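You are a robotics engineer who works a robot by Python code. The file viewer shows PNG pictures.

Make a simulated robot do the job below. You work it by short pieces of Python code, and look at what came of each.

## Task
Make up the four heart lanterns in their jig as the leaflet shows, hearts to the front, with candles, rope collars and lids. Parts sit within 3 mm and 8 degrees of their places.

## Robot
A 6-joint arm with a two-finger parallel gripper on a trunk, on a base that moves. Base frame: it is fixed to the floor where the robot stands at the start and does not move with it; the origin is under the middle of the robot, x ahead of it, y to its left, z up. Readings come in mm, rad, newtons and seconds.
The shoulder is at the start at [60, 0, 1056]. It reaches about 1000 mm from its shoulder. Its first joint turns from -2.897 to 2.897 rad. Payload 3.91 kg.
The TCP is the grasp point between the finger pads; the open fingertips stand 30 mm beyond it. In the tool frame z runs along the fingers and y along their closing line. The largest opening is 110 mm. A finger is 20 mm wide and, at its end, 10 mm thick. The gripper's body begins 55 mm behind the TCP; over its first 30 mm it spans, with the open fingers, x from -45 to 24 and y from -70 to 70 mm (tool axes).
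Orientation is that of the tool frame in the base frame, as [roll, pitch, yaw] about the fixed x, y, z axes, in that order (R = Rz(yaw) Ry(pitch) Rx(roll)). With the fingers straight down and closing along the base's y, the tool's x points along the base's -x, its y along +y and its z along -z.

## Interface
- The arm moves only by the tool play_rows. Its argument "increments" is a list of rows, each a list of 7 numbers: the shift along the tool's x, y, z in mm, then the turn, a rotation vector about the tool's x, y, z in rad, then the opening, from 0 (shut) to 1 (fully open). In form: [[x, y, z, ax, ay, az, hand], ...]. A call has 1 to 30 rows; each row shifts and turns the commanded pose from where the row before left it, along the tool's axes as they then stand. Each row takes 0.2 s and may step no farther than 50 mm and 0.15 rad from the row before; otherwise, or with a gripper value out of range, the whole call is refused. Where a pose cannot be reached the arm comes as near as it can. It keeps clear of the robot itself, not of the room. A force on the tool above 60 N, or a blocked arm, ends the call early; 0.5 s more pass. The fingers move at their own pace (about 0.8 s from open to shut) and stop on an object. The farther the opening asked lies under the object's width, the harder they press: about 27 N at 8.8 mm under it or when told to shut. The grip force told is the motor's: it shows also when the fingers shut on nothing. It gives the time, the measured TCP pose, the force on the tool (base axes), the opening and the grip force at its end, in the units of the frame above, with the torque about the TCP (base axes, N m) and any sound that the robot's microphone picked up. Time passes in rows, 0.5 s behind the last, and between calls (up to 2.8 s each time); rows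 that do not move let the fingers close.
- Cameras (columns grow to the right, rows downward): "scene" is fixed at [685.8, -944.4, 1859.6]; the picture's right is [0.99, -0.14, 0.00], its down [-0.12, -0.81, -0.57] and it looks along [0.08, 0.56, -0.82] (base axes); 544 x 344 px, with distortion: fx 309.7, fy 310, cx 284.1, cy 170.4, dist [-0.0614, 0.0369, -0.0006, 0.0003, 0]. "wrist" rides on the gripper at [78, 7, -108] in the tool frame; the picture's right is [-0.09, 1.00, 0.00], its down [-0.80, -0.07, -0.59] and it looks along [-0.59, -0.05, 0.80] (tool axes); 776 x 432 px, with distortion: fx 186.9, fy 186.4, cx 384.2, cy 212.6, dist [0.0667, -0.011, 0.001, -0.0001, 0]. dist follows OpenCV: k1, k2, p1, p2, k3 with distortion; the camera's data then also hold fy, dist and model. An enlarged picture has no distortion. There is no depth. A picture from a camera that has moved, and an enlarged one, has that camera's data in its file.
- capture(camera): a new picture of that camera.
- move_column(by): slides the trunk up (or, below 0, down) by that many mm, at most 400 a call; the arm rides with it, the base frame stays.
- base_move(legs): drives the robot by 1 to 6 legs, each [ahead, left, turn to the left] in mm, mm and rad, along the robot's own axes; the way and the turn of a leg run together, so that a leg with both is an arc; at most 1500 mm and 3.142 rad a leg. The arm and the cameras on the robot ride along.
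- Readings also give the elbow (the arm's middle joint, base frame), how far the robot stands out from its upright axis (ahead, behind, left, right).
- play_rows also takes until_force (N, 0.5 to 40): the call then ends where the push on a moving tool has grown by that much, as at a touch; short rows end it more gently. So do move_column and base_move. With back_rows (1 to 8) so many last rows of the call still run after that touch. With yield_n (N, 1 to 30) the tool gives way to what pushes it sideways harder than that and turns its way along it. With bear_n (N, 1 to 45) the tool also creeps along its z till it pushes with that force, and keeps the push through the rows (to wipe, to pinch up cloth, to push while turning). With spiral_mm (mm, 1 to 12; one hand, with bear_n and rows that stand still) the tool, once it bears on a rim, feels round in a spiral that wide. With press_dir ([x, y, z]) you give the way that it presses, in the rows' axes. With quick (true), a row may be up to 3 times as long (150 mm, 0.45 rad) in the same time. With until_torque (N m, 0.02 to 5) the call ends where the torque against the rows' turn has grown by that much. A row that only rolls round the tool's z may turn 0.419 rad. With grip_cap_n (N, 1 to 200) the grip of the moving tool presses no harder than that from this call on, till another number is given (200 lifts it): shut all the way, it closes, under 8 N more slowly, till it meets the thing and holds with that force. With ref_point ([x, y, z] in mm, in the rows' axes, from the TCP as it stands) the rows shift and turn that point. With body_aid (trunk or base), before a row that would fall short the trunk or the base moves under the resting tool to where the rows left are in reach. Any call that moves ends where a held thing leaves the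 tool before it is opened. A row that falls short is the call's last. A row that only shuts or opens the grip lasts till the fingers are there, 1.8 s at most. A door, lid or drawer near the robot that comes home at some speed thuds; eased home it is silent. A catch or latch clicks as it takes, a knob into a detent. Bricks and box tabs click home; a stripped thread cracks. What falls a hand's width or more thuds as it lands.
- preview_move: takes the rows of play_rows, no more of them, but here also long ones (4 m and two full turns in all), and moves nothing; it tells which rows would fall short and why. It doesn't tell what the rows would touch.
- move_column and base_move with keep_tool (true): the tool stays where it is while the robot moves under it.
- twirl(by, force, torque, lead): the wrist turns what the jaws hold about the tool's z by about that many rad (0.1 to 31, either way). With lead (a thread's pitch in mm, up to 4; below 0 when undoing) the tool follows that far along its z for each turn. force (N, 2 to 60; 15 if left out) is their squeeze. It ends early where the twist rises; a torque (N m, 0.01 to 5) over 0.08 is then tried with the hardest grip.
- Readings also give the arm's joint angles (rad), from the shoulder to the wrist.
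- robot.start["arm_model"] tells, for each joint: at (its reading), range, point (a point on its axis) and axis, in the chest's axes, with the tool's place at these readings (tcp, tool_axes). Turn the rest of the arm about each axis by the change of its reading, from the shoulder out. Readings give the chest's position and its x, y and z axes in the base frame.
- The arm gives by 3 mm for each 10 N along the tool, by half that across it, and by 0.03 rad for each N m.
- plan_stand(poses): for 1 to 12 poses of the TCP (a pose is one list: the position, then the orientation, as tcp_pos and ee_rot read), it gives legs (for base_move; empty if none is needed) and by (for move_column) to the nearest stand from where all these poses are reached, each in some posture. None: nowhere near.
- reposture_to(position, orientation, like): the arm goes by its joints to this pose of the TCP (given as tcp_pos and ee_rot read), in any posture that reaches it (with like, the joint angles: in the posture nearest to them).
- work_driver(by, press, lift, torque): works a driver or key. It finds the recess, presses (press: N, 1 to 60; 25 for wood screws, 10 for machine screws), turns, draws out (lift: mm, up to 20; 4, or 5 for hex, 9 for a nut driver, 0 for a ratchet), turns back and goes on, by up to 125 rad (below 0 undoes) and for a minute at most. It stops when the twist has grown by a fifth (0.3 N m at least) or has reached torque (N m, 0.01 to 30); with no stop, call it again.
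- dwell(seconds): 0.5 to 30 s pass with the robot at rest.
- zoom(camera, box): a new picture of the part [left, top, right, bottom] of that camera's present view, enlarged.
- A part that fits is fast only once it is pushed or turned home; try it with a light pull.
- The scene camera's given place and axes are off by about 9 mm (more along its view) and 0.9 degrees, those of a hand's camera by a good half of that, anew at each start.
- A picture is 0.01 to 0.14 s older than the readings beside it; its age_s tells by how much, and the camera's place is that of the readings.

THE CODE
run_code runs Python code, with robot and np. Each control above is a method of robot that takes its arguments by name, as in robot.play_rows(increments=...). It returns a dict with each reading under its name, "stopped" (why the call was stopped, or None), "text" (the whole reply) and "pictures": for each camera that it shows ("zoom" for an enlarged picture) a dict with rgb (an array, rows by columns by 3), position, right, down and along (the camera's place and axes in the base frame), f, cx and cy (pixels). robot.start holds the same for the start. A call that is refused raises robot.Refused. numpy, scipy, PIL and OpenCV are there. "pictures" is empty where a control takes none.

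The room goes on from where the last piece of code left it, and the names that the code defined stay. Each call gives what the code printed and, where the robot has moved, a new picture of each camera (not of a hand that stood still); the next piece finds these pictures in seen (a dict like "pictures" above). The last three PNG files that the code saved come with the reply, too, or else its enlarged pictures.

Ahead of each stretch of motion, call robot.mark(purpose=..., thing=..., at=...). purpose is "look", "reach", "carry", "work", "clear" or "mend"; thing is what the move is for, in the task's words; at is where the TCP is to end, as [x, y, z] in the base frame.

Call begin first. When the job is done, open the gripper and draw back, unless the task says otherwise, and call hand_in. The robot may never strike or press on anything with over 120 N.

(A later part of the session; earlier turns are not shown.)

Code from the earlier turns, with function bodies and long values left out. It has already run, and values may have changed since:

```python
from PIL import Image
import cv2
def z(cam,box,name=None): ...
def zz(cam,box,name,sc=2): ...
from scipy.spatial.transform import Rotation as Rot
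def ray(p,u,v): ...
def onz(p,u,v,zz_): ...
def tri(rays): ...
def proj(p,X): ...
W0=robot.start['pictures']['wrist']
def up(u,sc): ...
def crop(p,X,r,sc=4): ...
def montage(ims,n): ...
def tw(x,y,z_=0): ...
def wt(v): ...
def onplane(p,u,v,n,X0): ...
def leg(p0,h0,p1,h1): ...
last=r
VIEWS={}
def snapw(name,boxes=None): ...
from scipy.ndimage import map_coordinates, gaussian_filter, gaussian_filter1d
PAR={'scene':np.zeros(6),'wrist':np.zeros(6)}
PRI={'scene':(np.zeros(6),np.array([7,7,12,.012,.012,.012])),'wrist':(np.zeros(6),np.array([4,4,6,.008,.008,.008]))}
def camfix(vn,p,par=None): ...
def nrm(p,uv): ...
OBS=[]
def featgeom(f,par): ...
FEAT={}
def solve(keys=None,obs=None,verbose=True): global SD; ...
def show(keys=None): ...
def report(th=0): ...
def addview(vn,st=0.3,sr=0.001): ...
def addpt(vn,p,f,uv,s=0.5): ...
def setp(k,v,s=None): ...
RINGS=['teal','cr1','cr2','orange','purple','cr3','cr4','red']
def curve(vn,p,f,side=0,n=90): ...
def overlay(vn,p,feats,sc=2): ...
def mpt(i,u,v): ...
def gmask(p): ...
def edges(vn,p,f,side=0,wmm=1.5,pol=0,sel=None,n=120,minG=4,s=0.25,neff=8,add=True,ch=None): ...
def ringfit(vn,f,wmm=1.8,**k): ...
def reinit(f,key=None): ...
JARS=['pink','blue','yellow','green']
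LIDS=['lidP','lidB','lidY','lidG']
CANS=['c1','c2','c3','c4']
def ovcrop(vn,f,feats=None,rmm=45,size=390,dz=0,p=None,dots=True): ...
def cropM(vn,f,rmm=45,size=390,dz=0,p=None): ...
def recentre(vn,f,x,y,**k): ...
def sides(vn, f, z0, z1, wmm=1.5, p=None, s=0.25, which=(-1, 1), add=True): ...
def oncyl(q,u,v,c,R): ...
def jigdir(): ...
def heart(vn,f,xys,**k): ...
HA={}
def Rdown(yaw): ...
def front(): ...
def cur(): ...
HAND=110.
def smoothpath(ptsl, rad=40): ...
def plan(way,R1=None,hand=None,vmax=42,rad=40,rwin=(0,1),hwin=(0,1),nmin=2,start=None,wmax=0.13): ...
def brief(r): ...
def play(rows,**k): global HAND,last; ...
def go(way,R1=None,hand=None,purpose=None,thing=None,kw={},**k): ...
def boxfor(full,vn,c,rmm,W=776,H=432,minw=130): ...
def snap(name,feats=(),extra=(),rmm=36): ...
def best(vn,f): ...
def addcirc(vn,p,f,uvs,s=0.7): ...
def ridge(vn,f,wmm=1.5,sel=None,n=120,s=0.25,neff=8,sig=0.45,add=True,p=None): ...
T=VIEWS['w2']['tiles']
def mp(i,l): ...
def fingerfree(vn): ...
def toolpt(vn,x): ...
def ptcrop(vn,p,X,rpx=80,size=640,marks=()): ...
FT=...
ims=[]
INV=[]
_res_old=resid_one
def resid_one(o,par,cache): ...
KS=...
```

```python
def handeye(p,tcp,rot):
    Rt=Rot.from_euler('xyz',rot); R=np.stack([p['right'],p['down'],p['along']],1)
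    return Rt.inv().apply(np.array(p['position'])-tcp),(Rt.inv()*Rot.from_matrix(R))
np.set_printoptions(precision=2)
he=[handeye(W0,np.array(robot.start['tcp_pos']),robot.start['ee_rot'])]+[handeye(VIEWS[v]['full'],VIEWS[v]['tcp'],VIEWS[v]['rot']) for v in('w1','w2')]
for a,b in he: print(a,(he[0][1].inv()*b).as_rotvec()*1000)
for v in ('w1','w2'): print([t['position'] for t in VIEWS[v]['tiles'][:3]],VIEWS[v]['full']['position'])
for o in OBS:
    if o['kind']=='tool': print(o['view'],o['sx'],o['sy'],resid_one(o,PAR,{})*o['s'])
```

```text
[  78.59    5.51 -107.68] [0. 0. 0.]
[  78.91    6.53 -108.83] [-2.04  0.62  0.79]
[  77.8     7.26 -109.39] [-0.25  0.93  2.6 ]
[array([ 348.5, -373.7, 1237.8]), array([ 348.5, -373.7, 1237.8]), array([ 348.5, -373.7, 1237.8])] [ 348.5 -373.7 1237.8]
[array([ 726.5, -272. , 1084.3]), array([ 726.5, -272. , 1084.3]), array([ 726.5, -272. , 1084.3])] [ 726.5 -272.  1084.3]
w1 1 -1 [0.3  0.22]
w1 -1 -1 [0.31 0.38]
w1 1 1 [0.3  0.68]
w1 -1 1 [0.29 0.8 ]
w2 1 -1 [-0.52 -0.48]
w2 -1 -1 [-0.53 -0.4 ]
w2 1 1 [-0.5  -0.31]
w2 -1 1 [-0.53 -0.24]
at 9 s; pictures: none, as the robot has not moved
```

```python
HEt=np.mean([a for a,b in he],0); HEt=0.5*HEt+0.5*np.array([78,7,-108]); HER=Rot.concatenate([b for a,b in he]).mean()
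def prep(vn):
    V=VIEWS[vn]; p=V['full']; Rc=Rot.from_matrix(np.stack([p['right'],p['down'],p['along']],1))*HER.inv(); Rt=Rot.from_euler('xyz',V['rot'])
    V['Rm']=Rot.concatenate([Rc,Rt]).mean(); V['tm']=0.5*(V['tcp']+np.array(p['position'])-V['Rm'].apply(HEt))
def toolpose(vn,par=None):
    par=par or PAR; V=VIEWS[vn]
    if 'Rm' not in V: prep(vn)
    e=par.get('v_'+vn,np.zeros(6)); return V['tm']+e[:3],Rot.from_rotvec(e[3:])*V['Rm']
def camfix(vn,p,par=None):
    par=par or PAR; V=VIEWS[vn]; d=par[V['cam']]
    if V['cam']=='scene':
        R=Rot.from_matrix(np.stack([p['right'],p['down'],p['along']],1)).as_matrix(); pos=np.array(p['position'],float)
    else:
        t,Rt=toolpose(vn,par); R=(Rt*HER).as_matrix(); pos=t+Rt.apply(HEt)
    pos=pos+R@d[:3]; R=R@Rot.from_rotvec(d[3:]).as_matrix()
    q=dict(p); q.update(position=pos,right=R[:,0],down=R[:,1],along=R[:,2]); return q
def toolpt(vn,x,par=None):
    t,Rt=toolpose(vn,par); return t+Rt.apply(x)
def resid_one(o,par,cache):
    if o['kind']!='tool': return _res_old(o,par,cache)
    V=VIEWS[o['view']]; q=camfix(o['view'],V['full'],par); R=np.stack([q['right'],q['down'],q['along']],1)
    fx,fd,fz=par['fing']; X=toolpt(o['view'],[o['sx']*fx,o['sy']*(V['opening']/2+fd),fz],par); Xc=R.T@(X-q['position'])
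    return (Xc[:2]-o['n'][0,:2]*Xc[2])/o['s']
def addview(vn,st=0.45,sr=0.001):
    PAR['v_'+vn]=np.zeros(6); PRI['v_'+vn]=(np.zeros(6),np.array([st]*3+[sr]*3))
addview('w1');addview('w2')
solve(); show(KS+['v_w1','v_w2']+JARS+['h1'])
for o in OBS:
    if o['kind']=='tool': print(o['view'],o['sx'],o['sy'],resid_one(o,PAR,{})*o['s'])
t,Rt=toolpose('w2'); print('pink in tool',Rt.inv().apply(featgeom('pink',PAR)[0]-t))
montage([ovcrop('w2',f,[],50,size=700,dz=-30) for f in JARS],2).save('a.png')
```

```text
scene [  0.58   0.54  13.78   8.34  -8.04 -14.29] +- [1.93 1.72 3.25 1.33 1.52 1.34]
wrist [-6.34  3.51  8.6   2.22 -2.72  2.54] +- [0.21 0.43 1.27 1.07 1.23 1.27]
fing [ 9.66  0.48 29.95] +- [0.12 0.39 0.59]
zt [819.92] +- [1.16]
hring [18.06] +- [0.58]
hjig [19.64] +- [0.55]
Rring [25.83] +- [0.07]
rring [2.42] +- [0.02]
Rhole [29.78] +- [0.08]
hjar [59.94] +- [0.39]
Rrim [21.49] +- [0.06]
Rbody [28.55] +- [0.09]
hlid [5.15] +- [0.43]
Rlid [27.59] +- [0.07]
hcan [29.27] +- [0.49]
Rcan [16.84] +- [0.07]
v_w1 [ 0.12  0.27  0.28  0.24 -0.29  0.88] +- [0.44 0.4  0.4  0.84 0.88 0.77]
v_w2 [-0.13 -0.28 -0.26 -0.43 -0.13 -0.7 ] +- [0.44 0.4  0.4  0.9  0.82 0.78]
pink [ 708.9  -193.15] +- [0.46 0.59]
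blue [ 947.29 -147.62] +- [0.95 0.87]
yellow [ 819.8  -257.59] +- [0.65 0.73]
green [873.52 -56.36] +- [0.83 0.85]
h1 [ 630.82 -360.26] +- [0.43 0.67]
w1 1 -1 [-0.08 -0.1 ]
w1 -1 -1 [-0.03 -0.02]
w1 1 1 [-0.09 -0.  ]
w1 -1 1 [-0.02  0.06]
w2 1 -1 [0.01 0.  ]
w2 -1 -1 [ 0.02 -0.02]
w2 1 1 [0.01 0.05]
w2 -1 1 [0.02 0.03]
pink in tool [-1.39 -8.35 95.41]
at 9 s; pictures: a.png
```

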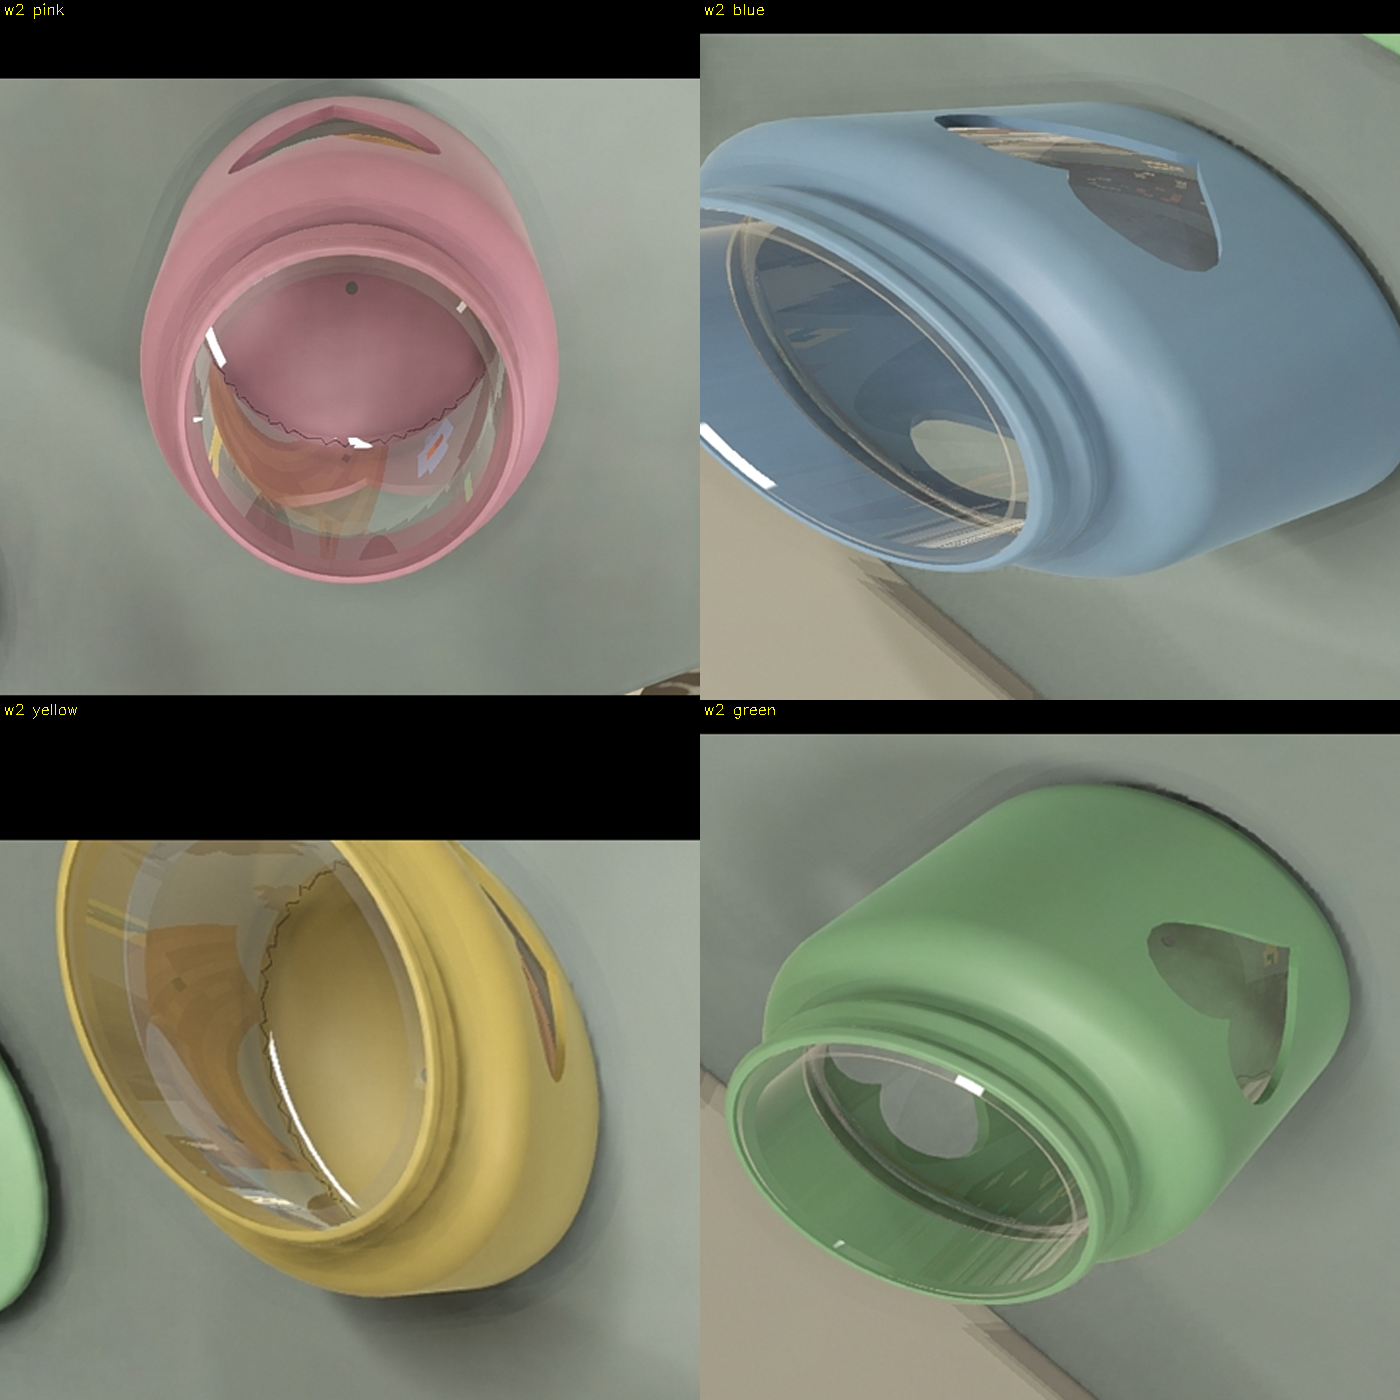

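```python
print(np.degrees(HA['pink']),np.degrees(jigdir()))
h2={f:heart('w2',f,xy,rmm=50,size=700,dz=-30) for f,xy in {'pink':[(335,106)],'blue':[(1198,160),(1068,173)],'green':[(1297,945),(1229,1019)]}.items()}
for f in h2: print(f,np.degrees(HA[f]),np.degrees(h2[f])); HA[f]=0.5*(HA[f]+h2[f])
BEL=toolpose('w2')
def cur(): return BEL[0].copy(),BEL[1]
def reading(): return np.array(last['tcp_pos'],float),Rot.from_euler('xyz',last['ee_rot'])
def go(way,R1=None,hand=None,purpose=None,thing=None,kw={},pre=[],post=[],**k):
    global BEL
    rows,X,Rs=plan(way,R1,hand,**k)
    if purpose: robot.mark(purpose=purpose,thing=thing,at=[float(x) for x in way[-1]])
    rows=[[0,0,0,0,0,0,h/110] for h in pre]+rows+[[0,0,0,0,0,0,h/110] for h in post]
    play(rows,**kw); p,R=reading(); e=p-X[-1]; er=(R*Rs[-1].inv()).as_rotvec(); print('   rows',len(rows),'err',e,'mrad',er*1000)
    if last['stopped'] or np.linalg.norm(e)>3: BEL=(p,R)
    else: BEL=(X[-1]+0.4*e,Rot.from_rotvec(0.3*er)*Rs[-1])
ZT=PAR['zt'][0]
c=PAR['pink']
go([np.r_[c,925],np.r_[c,ZT+44]],Rdown(HA['pink']),76,'reach','pink jar',rad=25,vmax=30,rwin=(0,.5),hwin=(0.3,1),post=[51])
```

```text
-66.45751652471516 -47.77005578937801
pink angle from jig front 70.3 h below rim 48.4
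blue angle from jig front 25.2 h below rim 48.9
blue angle from jig front 25.7 h below rim 28.8
green angle from jig front -12.1 h below rim 49.5
green angle from jig front -12.7 h below rim 29.5
pink -66.45751652471516 -67.47541057410136
blue -110.90545250099073 -112.3205342163693
green -149.38630985710978 -150.17441811083083
t 12.0 tcp [709.1, -195.0, 865.0] rot [3.14, -0.002, -1.165] F [0.3, -0.4, 0.1] T [-0.01, 0.02, -0.01] open 57.3 grip 16.2 stopped None
   rows 8 err [ 0.2  -1.85  1.08] mrad [-2.46  0.68  3.78]
at 12 s; pictures: scene, wrist
```

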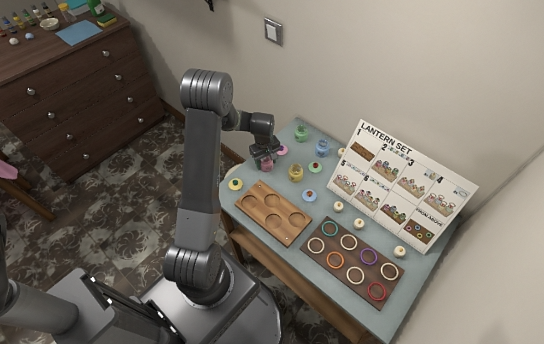

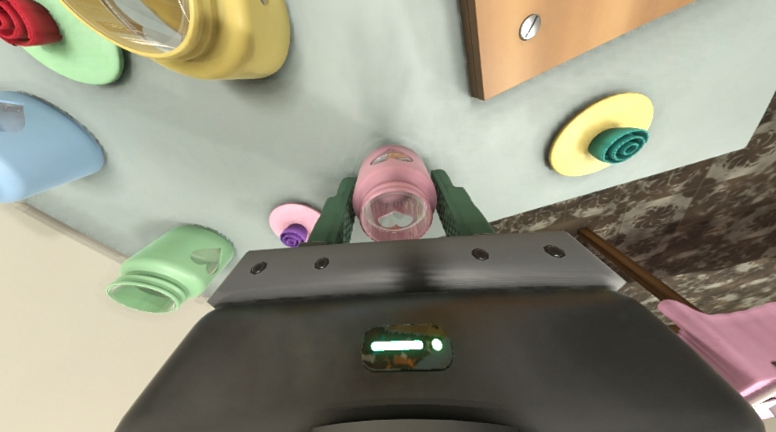

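```python
snap('w3',['pink','green','lidY','lidP','jigBL'])
def localfit(vn,fn,keys,w0=3.0):
    for w in (w0,1.5,1.0): fn(w); solve(keys)
ff=fingerfree('w3')
setp('pinkH',PAR['pink']); FEAT['pinkH']=dict(xy='pinkH',z=['zt','hjar'],R='Rrim'); FEAT['pinkHB']=dict(xy='pinkH',z=['zt'],R='Rbody'); VIEWS['w3']['by']['pinkH']=VIEWS['w3']['by']['pinkHB']=VIEWS['w3']['by']['pink']
def f3(w):
    ridge('w3','green',min(w,2),sel=ff)
    for f in ['lidY','lidP']: edges('w3',best('w3',f),f,0,w,-1,sel=ff)
localfit('w3',f3,['v_w3'])
montage([ovcrop('w3','pinkH',['pinkH','pinkHB'],50,size=700,dz=-20)]+[ovcrop('w3',f,rmm=50,size=700) for f in ['green','lidY','lidP']],2).save('a.png'); show(['v_w3'])
```

```text
v_w3 [ 0.14  0.83  0.16  0.16  0.06 -1.  ] +- [0.17 0.14 0.14 0.92 0.81 0.66]
at 12 s; pictures: a.png
```

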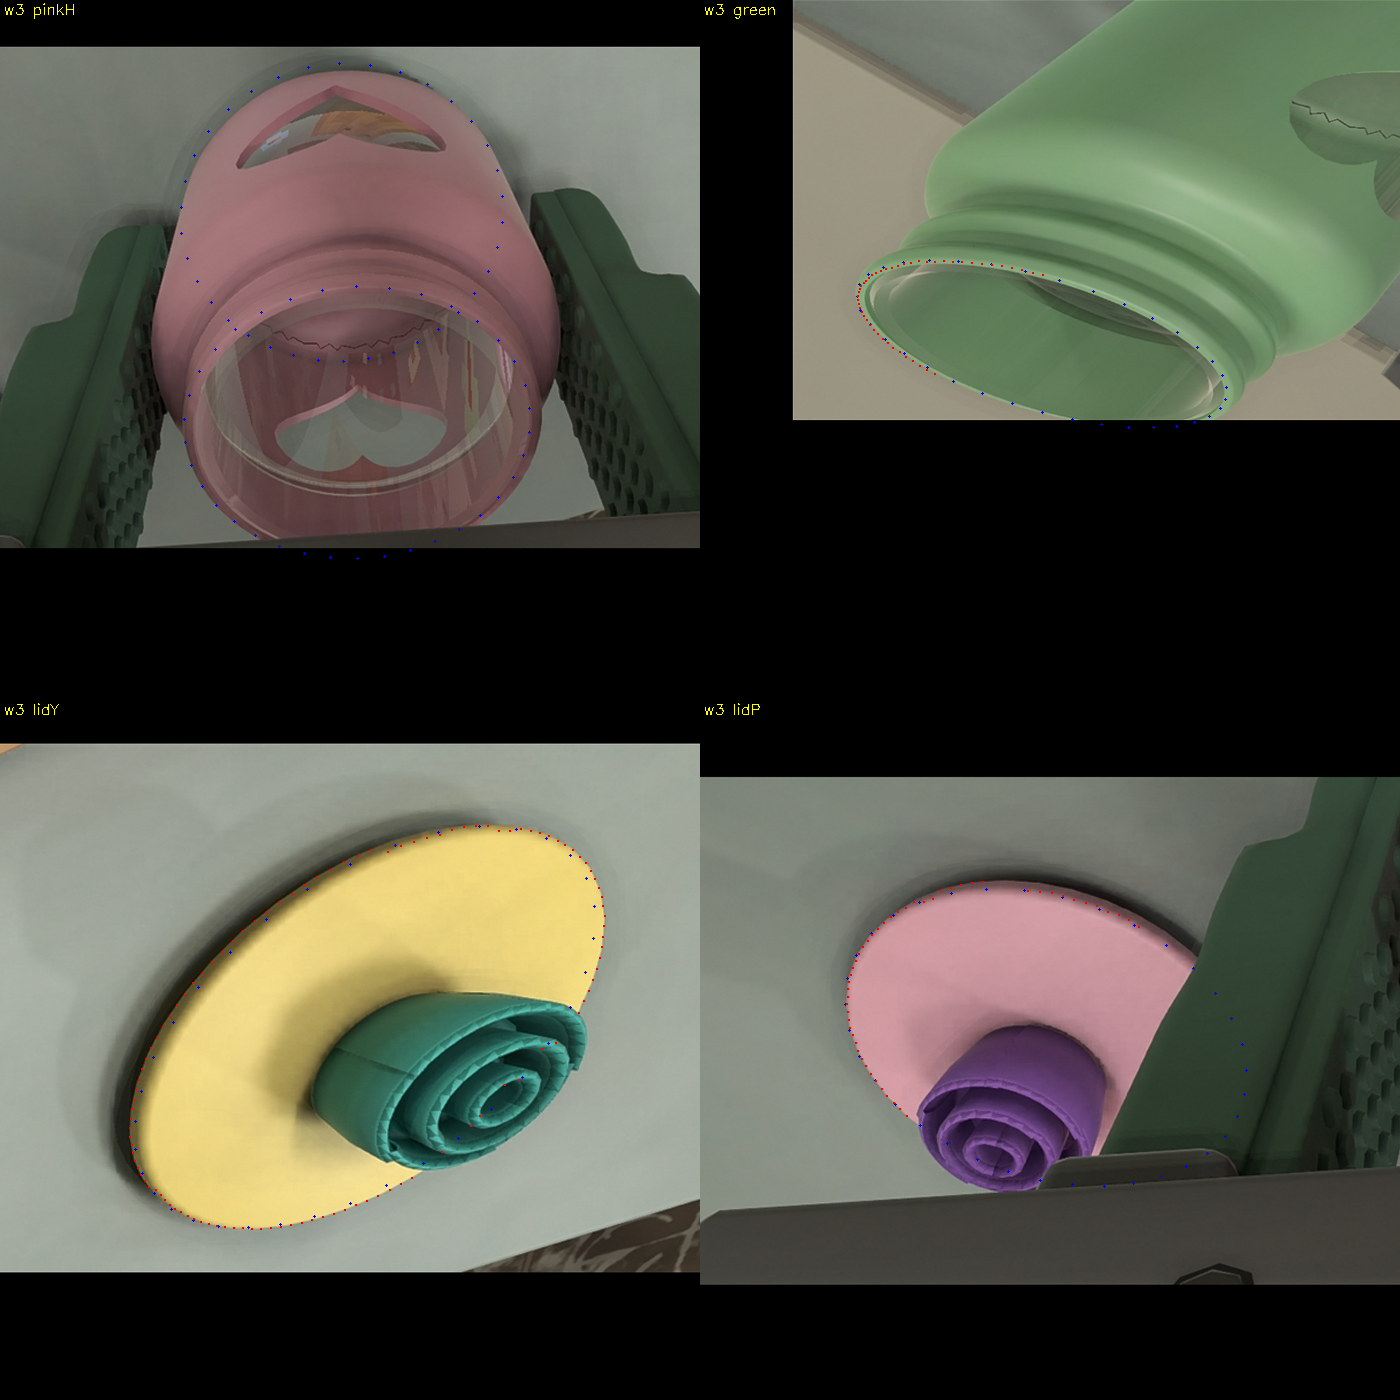

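```python
setp('rlid',0.8,0.5); PAR['Rlid'][0]=27.0
for k in LIDS: FEAT[k]['r']='rlid'
for o in OBS:
    if o['feat'] in LIDS: o['side']=1
for it in range(2):
    ridge('w3','pinkH',1.0,sel=ff); sides('w3','pinkHB',8,30,1.0); solve()
show(KS+['rlid','v_w1','v_w2','v_w3','pink','pinkH','h1'])
t,Rt=toolpose('w3'); print('pink in tool',Rt.inv().apply(featgeom('pinkH',PAR)[0]-t),t)
a=heart('w3','pinkH',[(335,86),(341,133)],rmm=50,size=700,dz=-20); print(np.degrees(a-Rt.as_euler('xyz')[2]))
montage([ovcrop('w3','pinkH',['pinkH','pinkHB'],50,size=700,dz=-20),ovcrop('w3','lidY',rmm=50,size=700)],2).save('a.png')
```

```text
scene [  0.11   1.56  13.95   8.88  -7.67 -14.02] +- [1.89 1.67 3.   1.29 1.49 1.27]
wrist [-6.26  3.52  8.69  2.34 -3.31  3.12] +- [0.2  0.42 1.21 1.03 1.15 1.21]
fing [ 9.66  0.45 29.94] +- [0.12 0.37 0.59]
zt [819.86] +- [1.11]
hring [18.04] +- [0.58]
hjig [19.6] +- [0.54]
Rring [25.82] +- [0.06]
rring [2.42] +- [0.02]
Rhole [29.78] +- [0.08]
hjar [59.92] +- [0.38]
Rrim [21.48] +- [0.06]
Rbody [28.55] +- [0.08]
hlid [5.01] +- [0.41]
Rlid [26.41] +- [0.33]
hcan [29.31] +- [0.49]
Rcan [16.84] +- [0.06]
rlid [1.1] +- [0.3]
v_w1 [ 0.12  0.12  0.21  0.28 -0.17  1.12] +- [0.43 0.39 0.39 0.82 0.85 0.73]
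v_w2 [-0.19 -0.62 -0.32 -0.47 -0.21 -0.29] +- [0.33 0.31 0.32 0.88 0.78 0.69]
v_w3 [ 0.07  0.49  0.13  0.12  0.06 -0.86] +- [0.33 0.32 0.34 0.93 0.86 0.78]
pink [ 708.85 -193.49] +- [0.36 0.53]
pinkH [ 708.29 -193.72] +- [0.38 0.55]
h1 [ 630.73 -360.58] +- [0.37 0.61]
pink in tool [ -0.77  -0.1  -14.41] [ 708.48 -194.51  865.38]
pinkH angle from jig front 69.4 h below rim 48.6
pinkH angle from jig front 69.1 h below rim 28.7
-1.705357441451265
at 12 s; pictures: a.png
```

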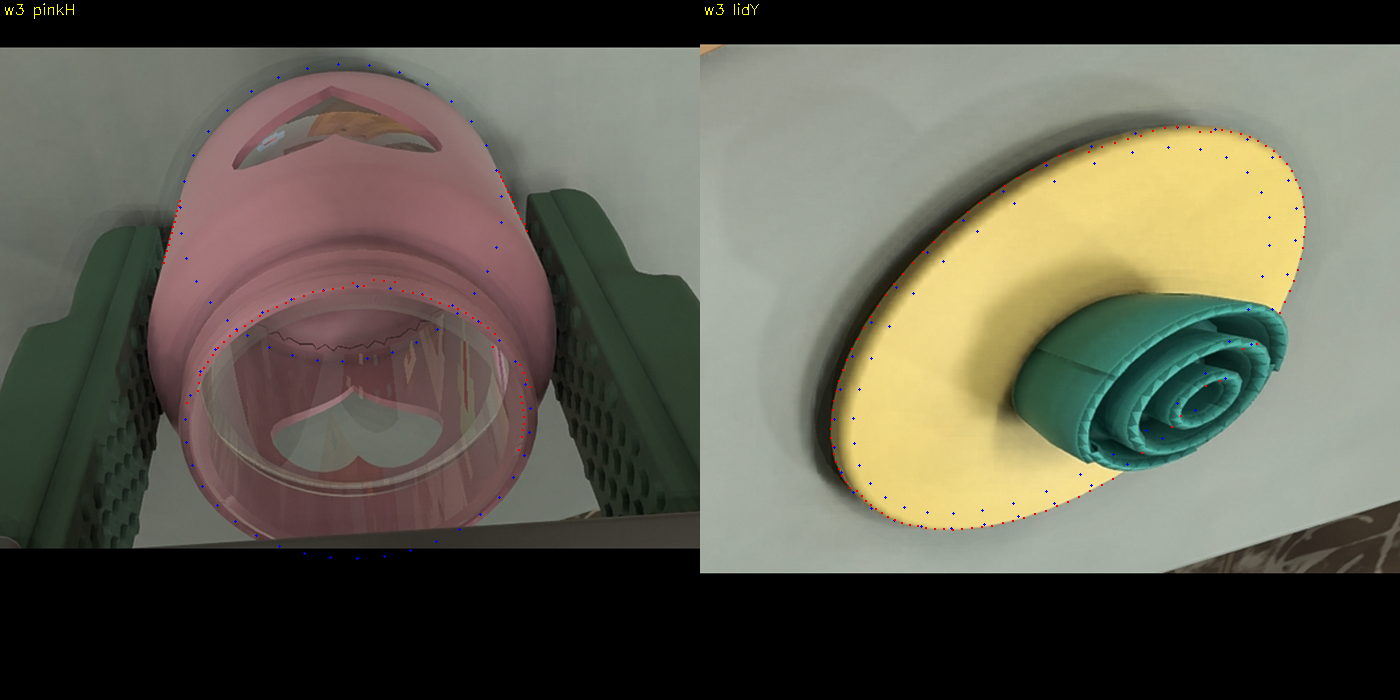

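```python
setp('dpock',-8,3)
HOLES=['h1','h2','h3','h4']
for k in HOLES: FEAT[k+'f']=dict(xy=k,z=['zt','hjig','dpock'],R='Rhole')
for it in range(2):
    for k in HOLES: edges('S0',best('S0',k),k+'f',0,1.2,-1,sel=lambda fa,uv,X:fa>0.7)
    for k in ['h3','h4']: edges('w1',best('w1',k),k+'f',0,1.5,-1,sel=lambda fa,uv,X:fa>0.7)
    solve(['dpock'])
show(['dpock'])
BEL=toolpose('w3'); OFF=BEL[1].inv().apply(featgeom('pinkH',PAR)[0]-BEL[0]); ZT=PAR['zt'][0]
R1=Rdown(front()+np.radians(0.6))
def place_xy(c,R1,OFF): return np.array(c[:2])-R1.apply(OFF)[:2]
c=place_xy(PAR['h1'],R1,OFF); p0=cur()[0]
go([np.r_[p0[:2],930],np.r_[c,930],np.r_[c,899]],R1,None,'carry','pink jar',rad=[45,30],rwin=(0.1,0.9))
```

```text
dpock [-8.58] +- [0.11]
t 16.3 tcp [628.5, -362.5, 897.1] rot [-3.142, -0.001, -2.398] F [-0.9, 0.2, -1.7] T [-0.01, -0.03, -0.01] open 57.3 grip 16.3 stopped None
   rows 18 err [-1.6  -1.48 -1.9 ] mrad [-0.38  1.01 -3.49]
at 16 s; pictures: scene, wrist
```

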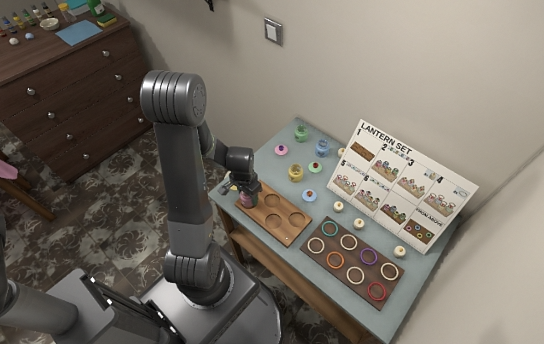

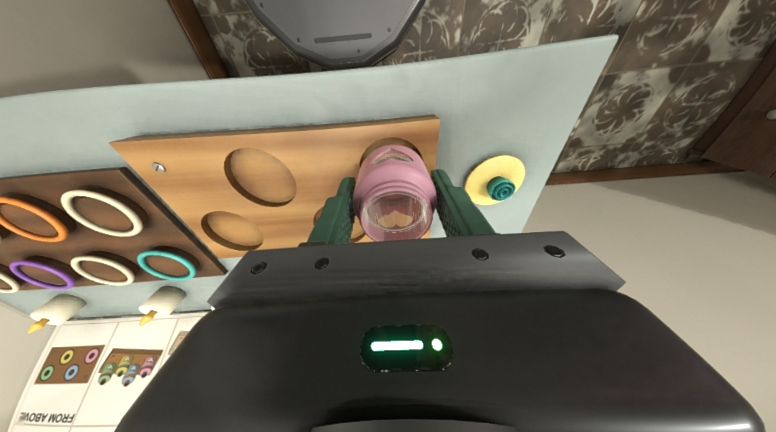

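```python
snap('w4',['h1','h3','h4','lidY','cr1','teal','cr2','orange'],extra=[[320,135,470,219],[320,165,470,249]])
ff=fingerfree('w4')
def AND(*fs): return lambda fa,uv,X: all(f(fa,uv,X) for f in fs)
def f4(w):
    for f in ['h3','h4']: edges('w4',best('w4',f),f,0,w,1,minG=2,sel=ff)
    edges('w4',best('w4','h1'),'h1',0,w,1,minG=2,sel=lambda fa,uv,X:fa<-0.6)
    edges('w4',best('w4','lidY'),'lidY',1,w,-1,sel=ff)
    for f in ['cr1','teal','cr2']: ringfit('w4',f,min(w,2),sel=ff)
localfit('w4',f4,['v_w4'])
solve(); show(KS+['v_w4','h1','h2','h3','h4'])
t,Rt=toolpose('w4'); print('h1 in tool',Rt.inv().apply(featgeom('h1',PAR)[0]-t),t, 'jar',OFF)
setp('held',(t+Rt.apply(OFF))[:2]); setp('heldz',(t+Rt.apply(OFF))[2]); setp('mjar',-60,0.01)
FEAT['held']=dict(xy='held',z=['heldz'],R='Rrim'); FEAT['heldB']=dict(xy='held',z=['heldz','mjar'],R='Rbody')
montage([ovcrop('w4','h1',['h1','held','heldB'],50,size=700,dz=25,p=VIEWS['w4']['tiles'][0]),ovcrop('w4','held',['held','heldB'],45,size=700,dz=-10,p=VIEWS['w4']['tiles'][-1]),ovcrop('w4','h3',['h3','h3f'],50,size=700),ovcrop('w4','cr1',rmm=60,size=700)],2).save('a.png')
```

```text
scene [ -1.09   2.99  14.24   9.79  -6.9  -13.07] +- [1.76 1.55 2.48 1.21 1.41 1.24]
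wrist [-6.18  3.57  8.93  2.9  -3.51  2.99] +- [0.19 0.41 1.05 0.91 1.08 1.19]
fing [ 9.64  0.37 29.93] +- [0.11 0.31 0.59]
zt [819.83] +- [1.05]
hring [18.15] +- [0.53]
hjig [19.76] +- [0.51]
Rring [25.8] +- [0.05]
rring [2.43] +- [0.02]
Rhole [29.76] +- [0.06]
hjar [59.85] +- [0.38]
Rrim [21.48] +- [0.05]
Rbody [28.55] +- [0.07]
hlid [5.09] +- [0.41]
Rlid [26.38] +- [0.33]
hcan [29.31] +- [0.49]
Rcan [16.83] +- [0.06]
v_w4 [ 0.35  0.55 -0.4  -0.8  -0.06  2.39] +- [0.32 0.3  0.29 0.84 0.76 0.65]
h1 [ 630.4  -360.81] +- [0.33 0.47]
h2 [ 714.92 -364.98] +- [0.38 0.53]
h3 [ 710.72 -449.62] +- [0.45 0.59]
h4 [ 795.24 -453.79] +- [0.54 0.66]
h1 in tool [-0.84 -0.88 57.42] [ 629.21 -360.76  897.01] jar [ -0.77  -0.1  -14.41]
at 16 s; pictures: a.png
```

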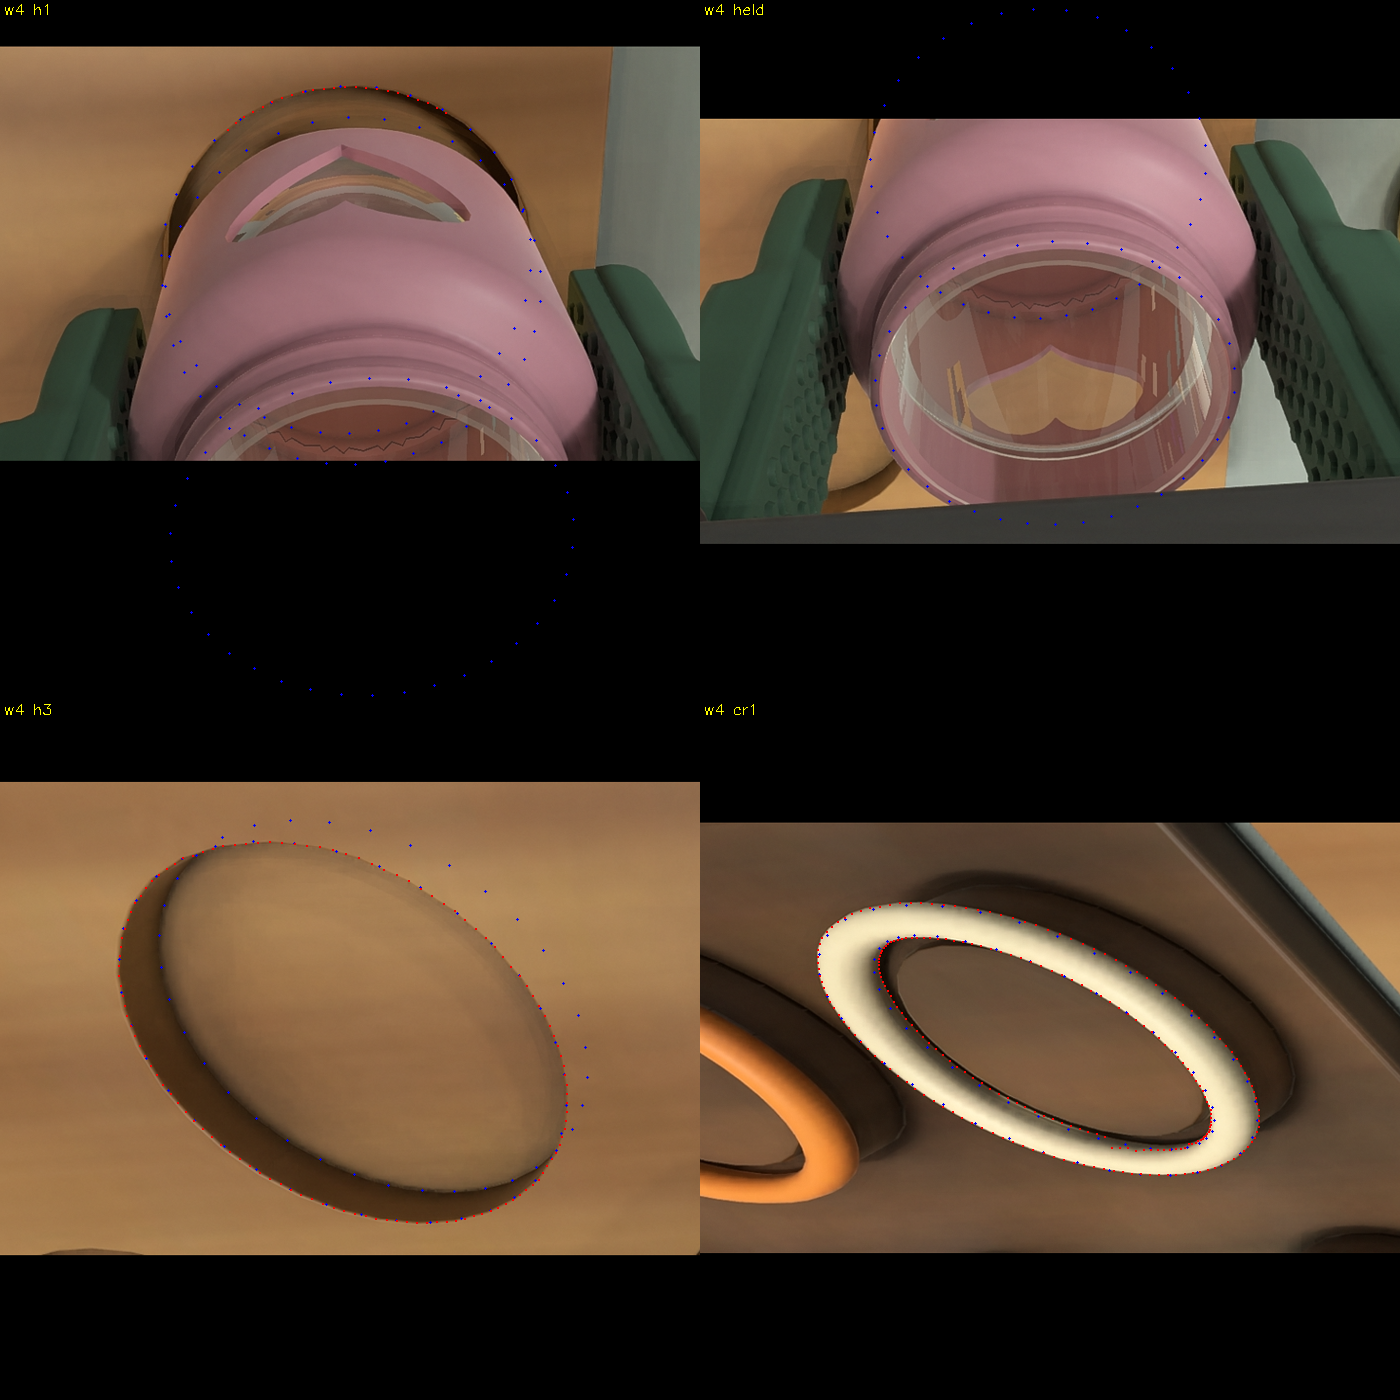

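```python
BEL=toolpose('w4'); ZT=PAR['zt'][0]; ZF=ZT+PAR['hjig'][0]-8.3
c=place_xy(PAR['h1'],R1,OFF); zc=ZF+60+OFF[2]
print(cur()[0],c,zc)
go([np.r_[c,zc+13],np.r_[c,zc-0.7]],R1,None,'carry','pink jar',rad=3,vmax=6,rwin=(0,.4),kw=dict(until_force=5),post=[HAND]*2)
print(last['text'])
```

```text
[ 629.21 -360.76  897.01] [ 629.77 -361.26] 876.8784399629457
t 18.1 tcp [630.5, -360.8, 877.7] rot [-3.142, -0.001, -2.398] F [0.2, -0.1, 0.5] T [-0.01, 0.01, 0.0] open 57.3 grip 15.5 stopped None mean force: [0.59, -0.13, 1.29]
   rows 8 err [0.73 0.46 1.52] mrad [-0.38  1.01 -3.49]
t: 18.1
tcp_pos: [630.5, -360.8, 877.7]
ee_rot: [-3.142, -0.001, -2.398]
contact_force: [0.2, -0.1, 0.5]
mean force: [0.59, -0.13, 1.29]
ft_torque: [-0.01, 0.01, 0.0]
opening: 57.3
gripper_force: 15.5
joint angles: [-0.571, 0.632, 0.0, 2.094, 0.002, 0.414, 0.559]
elbow: [546.3, -440.6, 1434.2]
joints allow a turn about the tool's z of: [2.443, -3.491]
trunk travel left (down, up): [-471.0, 69.0]
robot x, y, heading: [439.4, -686.5, 0.73]
stands out: [409.0, 280.0, 280.0, 280.0]
chest position: [440.4, -685.8, 1056.0]
chest axes: [[0.7433, 0.6689, -0.0006], [-0.6689, 0.7433, -0.0006], [0.0001, 0.0009, 1.0]]
at 18 s; pictures: scene, wrist
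```

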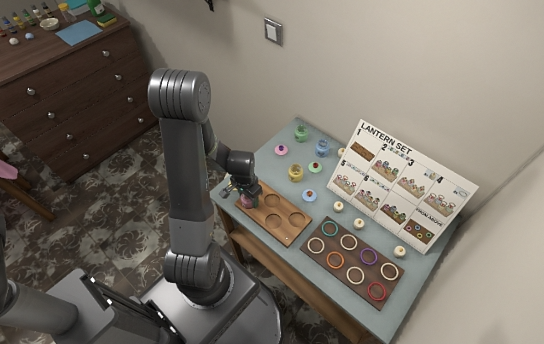

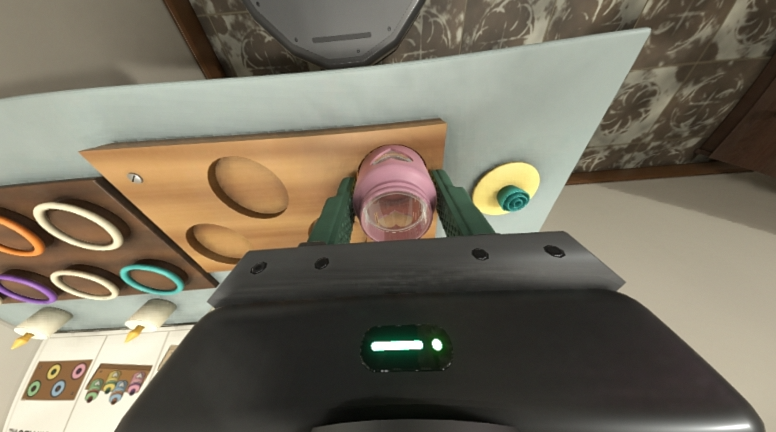

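```python
def release_and_reach(open0,thing0,thing1,c,zg,R1,open1,close,zup=965,rad=40,extra=[],vmax=42):
    p0=cur()[0]
    robot.mark(purpose='clear',thing=thing0,at=[float(p0[0]),float(p0[1]),float(zup)])
    play([[0,0,0,0,0,0,open0/110]])
    go([np.r_[p0[:2],zup]]+list(extra)+[np.r_[c,zup],np.r_[c,zg]],R1,open1,'reach',thing1,rad=rad,rwin=(0.18,0.8),hwin=(0.2,0.7),post=([close] if close is not None else []),vmax=vmax)
print(np.degrees(HA['yellow']-front()))
release_and_reach(76,'pink jar','yellow jar',PAR['yellow'],ZT+44.5,Rdown(HA['yellow']),78,51)
```

```text
0.35917091143807306
t 18.9 tcp [629.8, -360.6, 876.5] rot [-3.142, -0.003, -2.398] F [0.6, 0.3, 0.1] T [-0.03, 0.02, 0.01] open 76.2 grip 0.1 stopped None mean force: [0.09, 0.21, 0.38]
t 22.9 tcp [821.1, -254.3, 865.0] rot [3.137, 0.002, -2.397] F [-1.1, 0.2, 3.4] T [0.01, -0.01, 0.0] open 57.1 grip 16.0 stopped None
   rows 13 err [1.71 4.   0.67] mrad [4.74 1.63 3.05]
at 23 s; pictures: scene, wrist
```

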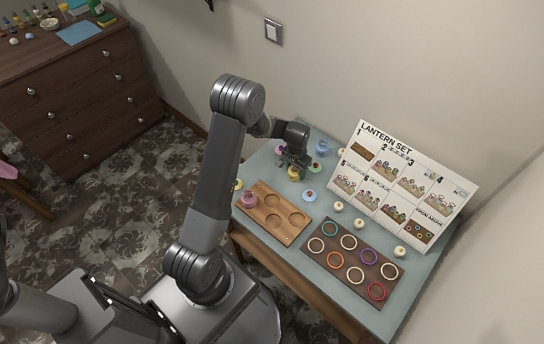

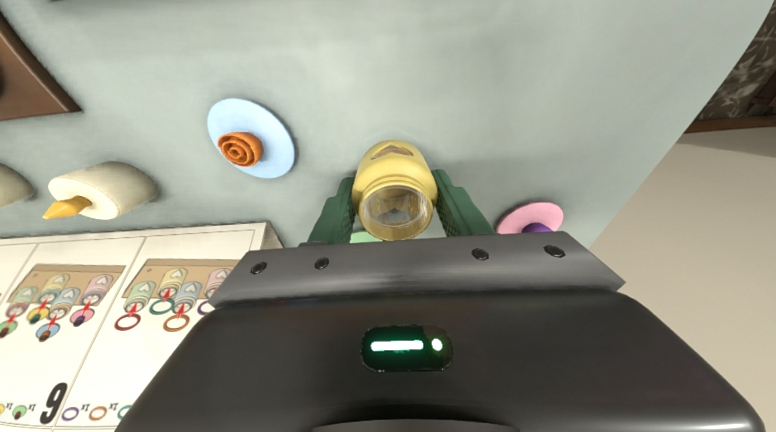

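```python
snap('w5',['yellow','lidB','lidP','c2'])
ff=fingerfree('w5')
def f5(w):
    for f in ['lidB','lidP']: edges('w5',best('w5',f),f,1,w,-1,sel=ff)
    edges('w5',best('w5','c2'),'c2',0,min(w,1.5),-1)
localfit('w5',f5,['v_w5'])
def heldjar(vn,name,xy0,z0):
    k=name+'@'+vn; setp(k,xy0); setp(k+'z',z0,1.0)
    FEAT[k]=dict(xy=k,z=[k+'z'],R='Rrim'); FEAT[k+'B']=dict(xy=k,z=[k+'z','mjar'],R='Rbody'); V=VIEWS[vn]; V['by'][k]=V['by'][k+'B']=V['by'][name]
    ff=fingerfree(vn); n0=len(OBS)
    for w in (2.5,1.2,0.8):
        o=[ridge(vn,k,w,sel=ff,add=False),sides(vn,k+'B',8,30,w,add=False)]; o=[x for x in o if x]; solve([k,k+'z'],o)
    t,Rt=toolpose(vn); off=Rt.inv().apply(featgeom(k,PAR)[0]-t); print('held at',featgeom(k,PAR)[0],'in tool',off,'tool',t)
    return k,off,o
def withobs(o,fn):
    OBS.extend(o)
    try: return fn()
    finally: del OBS[-len(o):]
solve(); show(['wrist','v_w5','yellow'])
t,Rt=toolpose('w5'); y=Rt.apply([0,1,0])[:2]; xy0=PAR['yellow']-y*((PAR['yellow']-t[:2])@y)
k,OFF,o=heldjar('w5','yellow',xy0,ZT+60)
withobs(o,lambda:montage([ovcrop('w5',k,[k,k+'B'],50,size=700,dz=-20),ovcrop('w5','lidB',rmm=45,size=700),ovcrop('w5','c2',rmm=60,size=700),ovcrop('w5','lidP',rmm=45,size=700)],2).save('a.png'))
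```

```text
wrist [-6.25  3.7   7.9   2.84 -3.54  3.47] +- [0.18 0.4  0.89 0.9  1.   1.04]
v_w5 [-0.52 -0.06  0.58  0.72  0.47 -0.92] +- [0.34 0.32 0.27 0.89 0.95 0.77]
yellow [ 819.97 -258.59] +- [0.35 0.45]
held at [ 818.29 -256.26  880.1 ] in tool [  2.93   0.14 -14.67] tool [ 820.5  -254.29  865.44]
at 23 s; pictures: a.png
```

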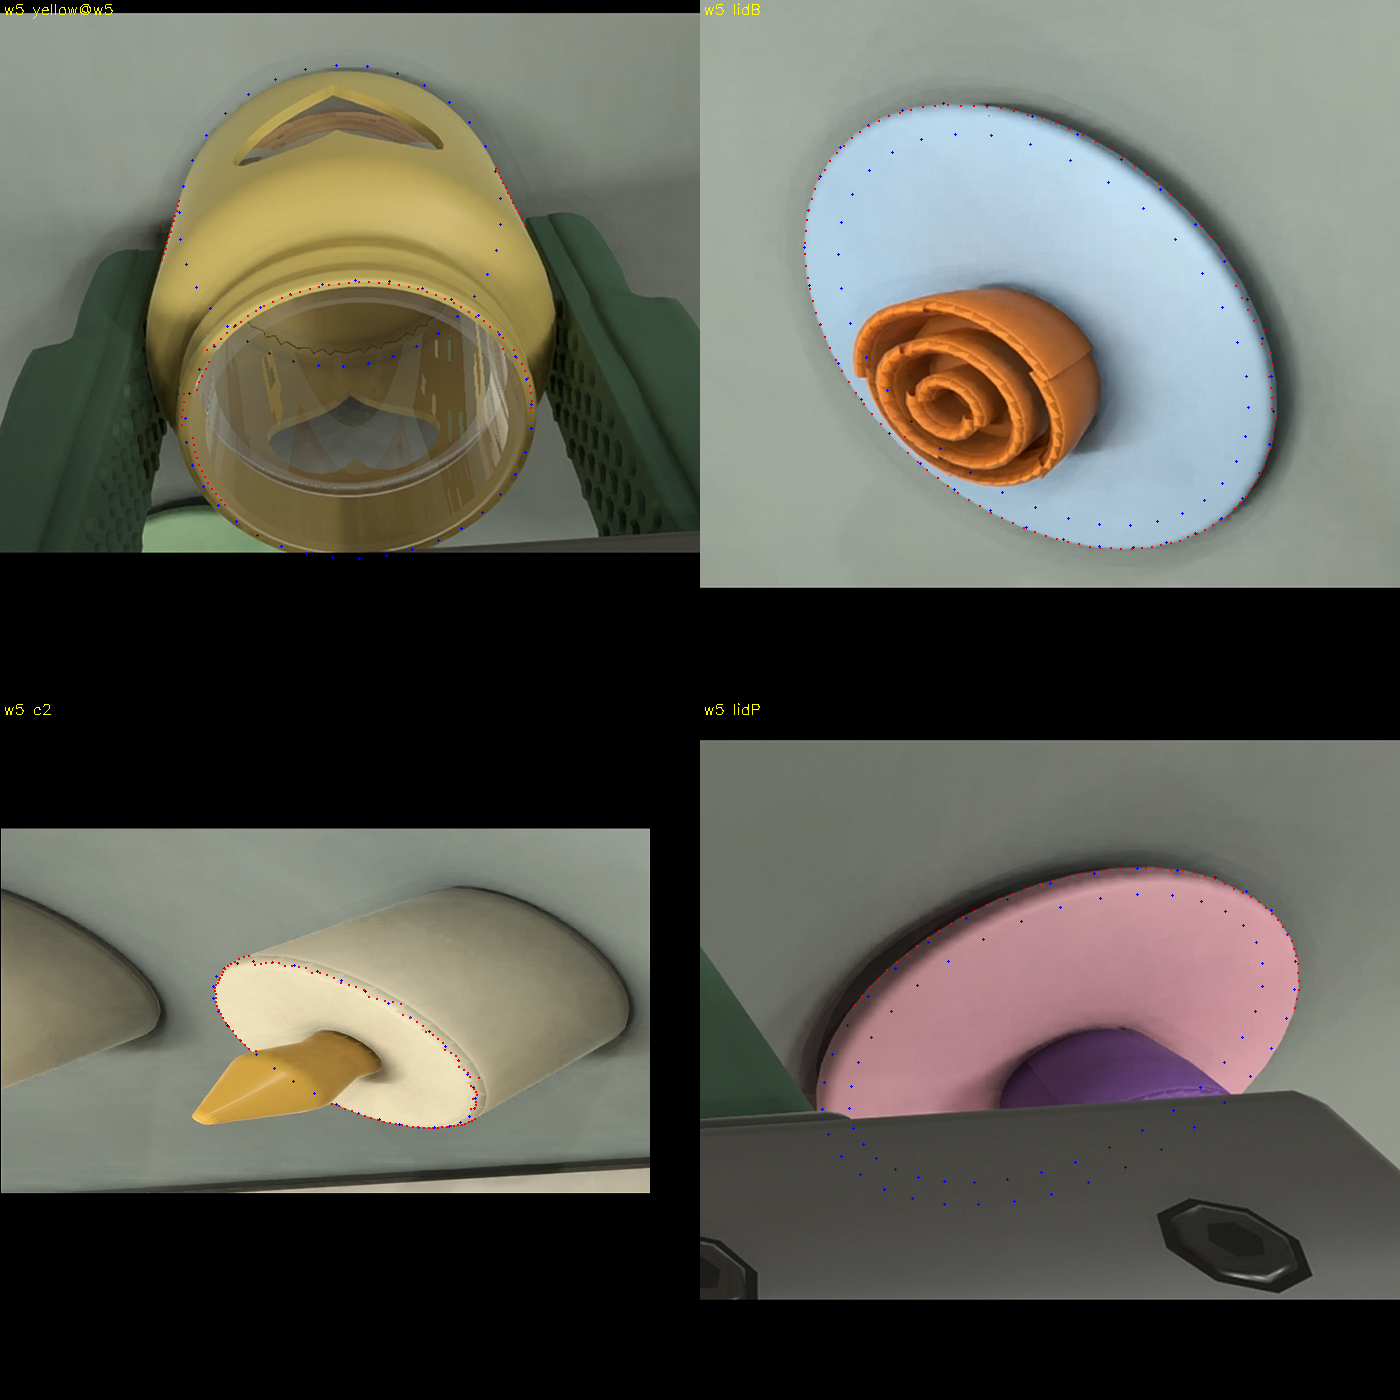

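```python
LOG=[]
_play=play
def play(rows,**k):
    r=_play(rows,**k); LOG.append(dict(rows=rows,kw=k,tcp=r['tcp_pos'],rot=r['ee_rot'],q=r['joint angles'],stopped=r['stopped'],F=r['contact_force'])); return r
a=heart('w5',k,[(332,85),(337,130)],rmm=50,size=700,dz=-20); BEL=toolpose('w5'); da=a-BEL[1].as_euler('xyz')[2]; print(np.degrees(da))
R1=Rdown(front()-da); c=place_xy(PAR['h3'],R1,OFF); p0=cur()[0]
go([np.r_[p0[:2],925],np.r_[c,925],np.r_[c,897]],R1,None,'carry','yellow jar',rad=[45,30],rwin=(0.1,0.9),vmax=36)
```

```text
yellow@w5 angle from jig front -0.3 h below rim 49.3
yellow@w5 angle from jig front -0.4 h below rim 29.0
-0.915026542077705
t 26.3 tcp [711.6, -453.5, 895.7] rot [-3.14, -0.004, -2.397] F [1.0, 0.3, -0.6] T [0.0, 0.06, 0.01] open 57.1 grip 16.3 stopped None
   rows 11 err [-1.68 -5.17 -1.3 ] mrad [-3.89  1.85 -6.73]
at 26 s; pictures: scene, wrist
```

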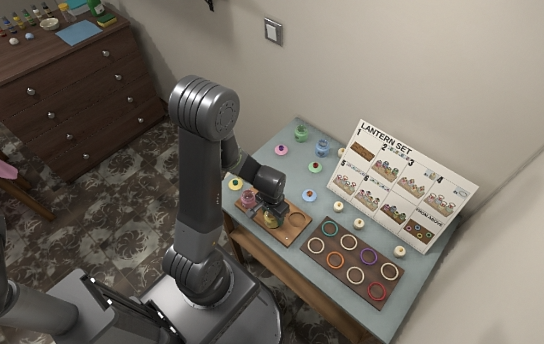

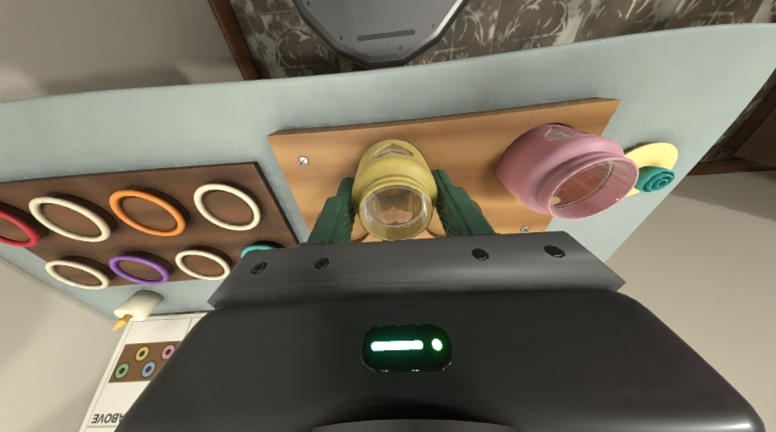

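```python
LIVE=set(RINGS+LIDS+CANS+['blue','green','h2','h3','h4'])
def staticfit(vn,feats,w0=3.0,sels={}):
    ff=fingerfree(vn)
    def fn(w):
        for f in feats:
            if f not in VIEWS[vn]['by']: continue
            s=AND(ff,sels[f]) if f in sels else ff; p=best(vn,f)
            if f in RINGS: ringfit(vn,f,min(w,2.2),sel=s)
            elif f in LIDS: edges(vn,p,f,1,w,-1,sel=s)
            elif f in CANS: edges(vn,p,f,0,min(w,1.5),-1,sel=s)
            elif f in HOLES: edges(vn,p,f,0,w,1,minG=2,sel=s)
            else:
                ridge(vn,f,min(w,2),sel=s)
    localfit(vn,fn,['v_'+vn]+[FEAT[f]['xy'] for f in feats if f.endswith('J')],w0)
    c={}
    print(vn,'pose corr',PAR['v_'+vn]*[1,1,1,1e3,1e3,1e3],' '.join('%s:%d/%.2f'%(o['feat'],len(o['n']),np.median(np.abs(resid_one(o,PAR,c)))*o['s']) for o in OBS if o['view']==vn))
setp('hfloor',11.4,0.7)
def placedjar(name,hole):
    k=name+'J'; setp(k,PAR[hole],1.0); FEAT[k]=dict(xy=k,z=['zt','hfloor','hjar'],R='Rrim'); FEAT[k+'B']=dict(xy=k,z=['zt','hfloor'],R='Rbody')
placedjar('pink','h1')
snap('w6',['h3','pinkJ','cr1','orange','cr2','cr3','purple'],extra=[[320,135,470,219],[320,160,470,244]])
staticfit('w6',['pinkJ','cr1','orange','cr2','cr3','purple'])
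solve(); show(['wrist','zt','hfloor','v_w6','pinkJ','h1','h3'])
t,Rt=toolpose('w6'); print('h3 in tool',Rt.inv().apply(featgeom('h3',PAR)[0]-t),t, 'jar',OFF)
def setheld(vn):
    t,Rt=toolpose(vn); setp('held',(t+Rt.apply(OFF))[:2]); setp('heldz',(t+Rt.apply(OFF))[2])
setheld('w6')
montage([ovcrop('w6','held',['h3','held','heldB'],50,size=700,dz=-30,p=VIEWS['w6']['tiles'][-2]),ovcrop('w6','pinkJ',['pinkJ','h1'],50,size=700)],2).save('a.png')
```

```text
w6 pose corr [-0.31  0.14 -0.01 -1.73 -1.13 -0.57] pinkJ:106/0.10 cr1:120/0.14 cr1:120/0.38 orange:120/0.18 orange:120/0.43 cr2:16/0.31 cr3:120/0.15 cr3:120/0.46 purple:84/0.35 purple:86/0.40
wrist [-6.18  3.8   7.62  3.27 -3.99  3.05] +- [0.17 0.4  0.85 0.82 0.95 0.99]
zt [820.22] +- [0.97]
hfloor [12.13] +- [0.49]
v_w6 [-0.28  0.08  0.11 -1.11 -0.55 -0.42] +- [0.31 0.29 0.31 0.82 0.78 0.72]
pinkJ [ 630.7 -360.7] +- [0.4  0.59]
h1 [ 630.58 -361.38] +- [0.29 0.34]
h3 [ 711.24 -450.45] +- [0.37 0.38]
h3 in tool [-2.01  1.64 56.14] [ 710.99 -452.77  895.85] jar [  2.93   0.14 -14.67]
at 26 s; pictures: a.png
```

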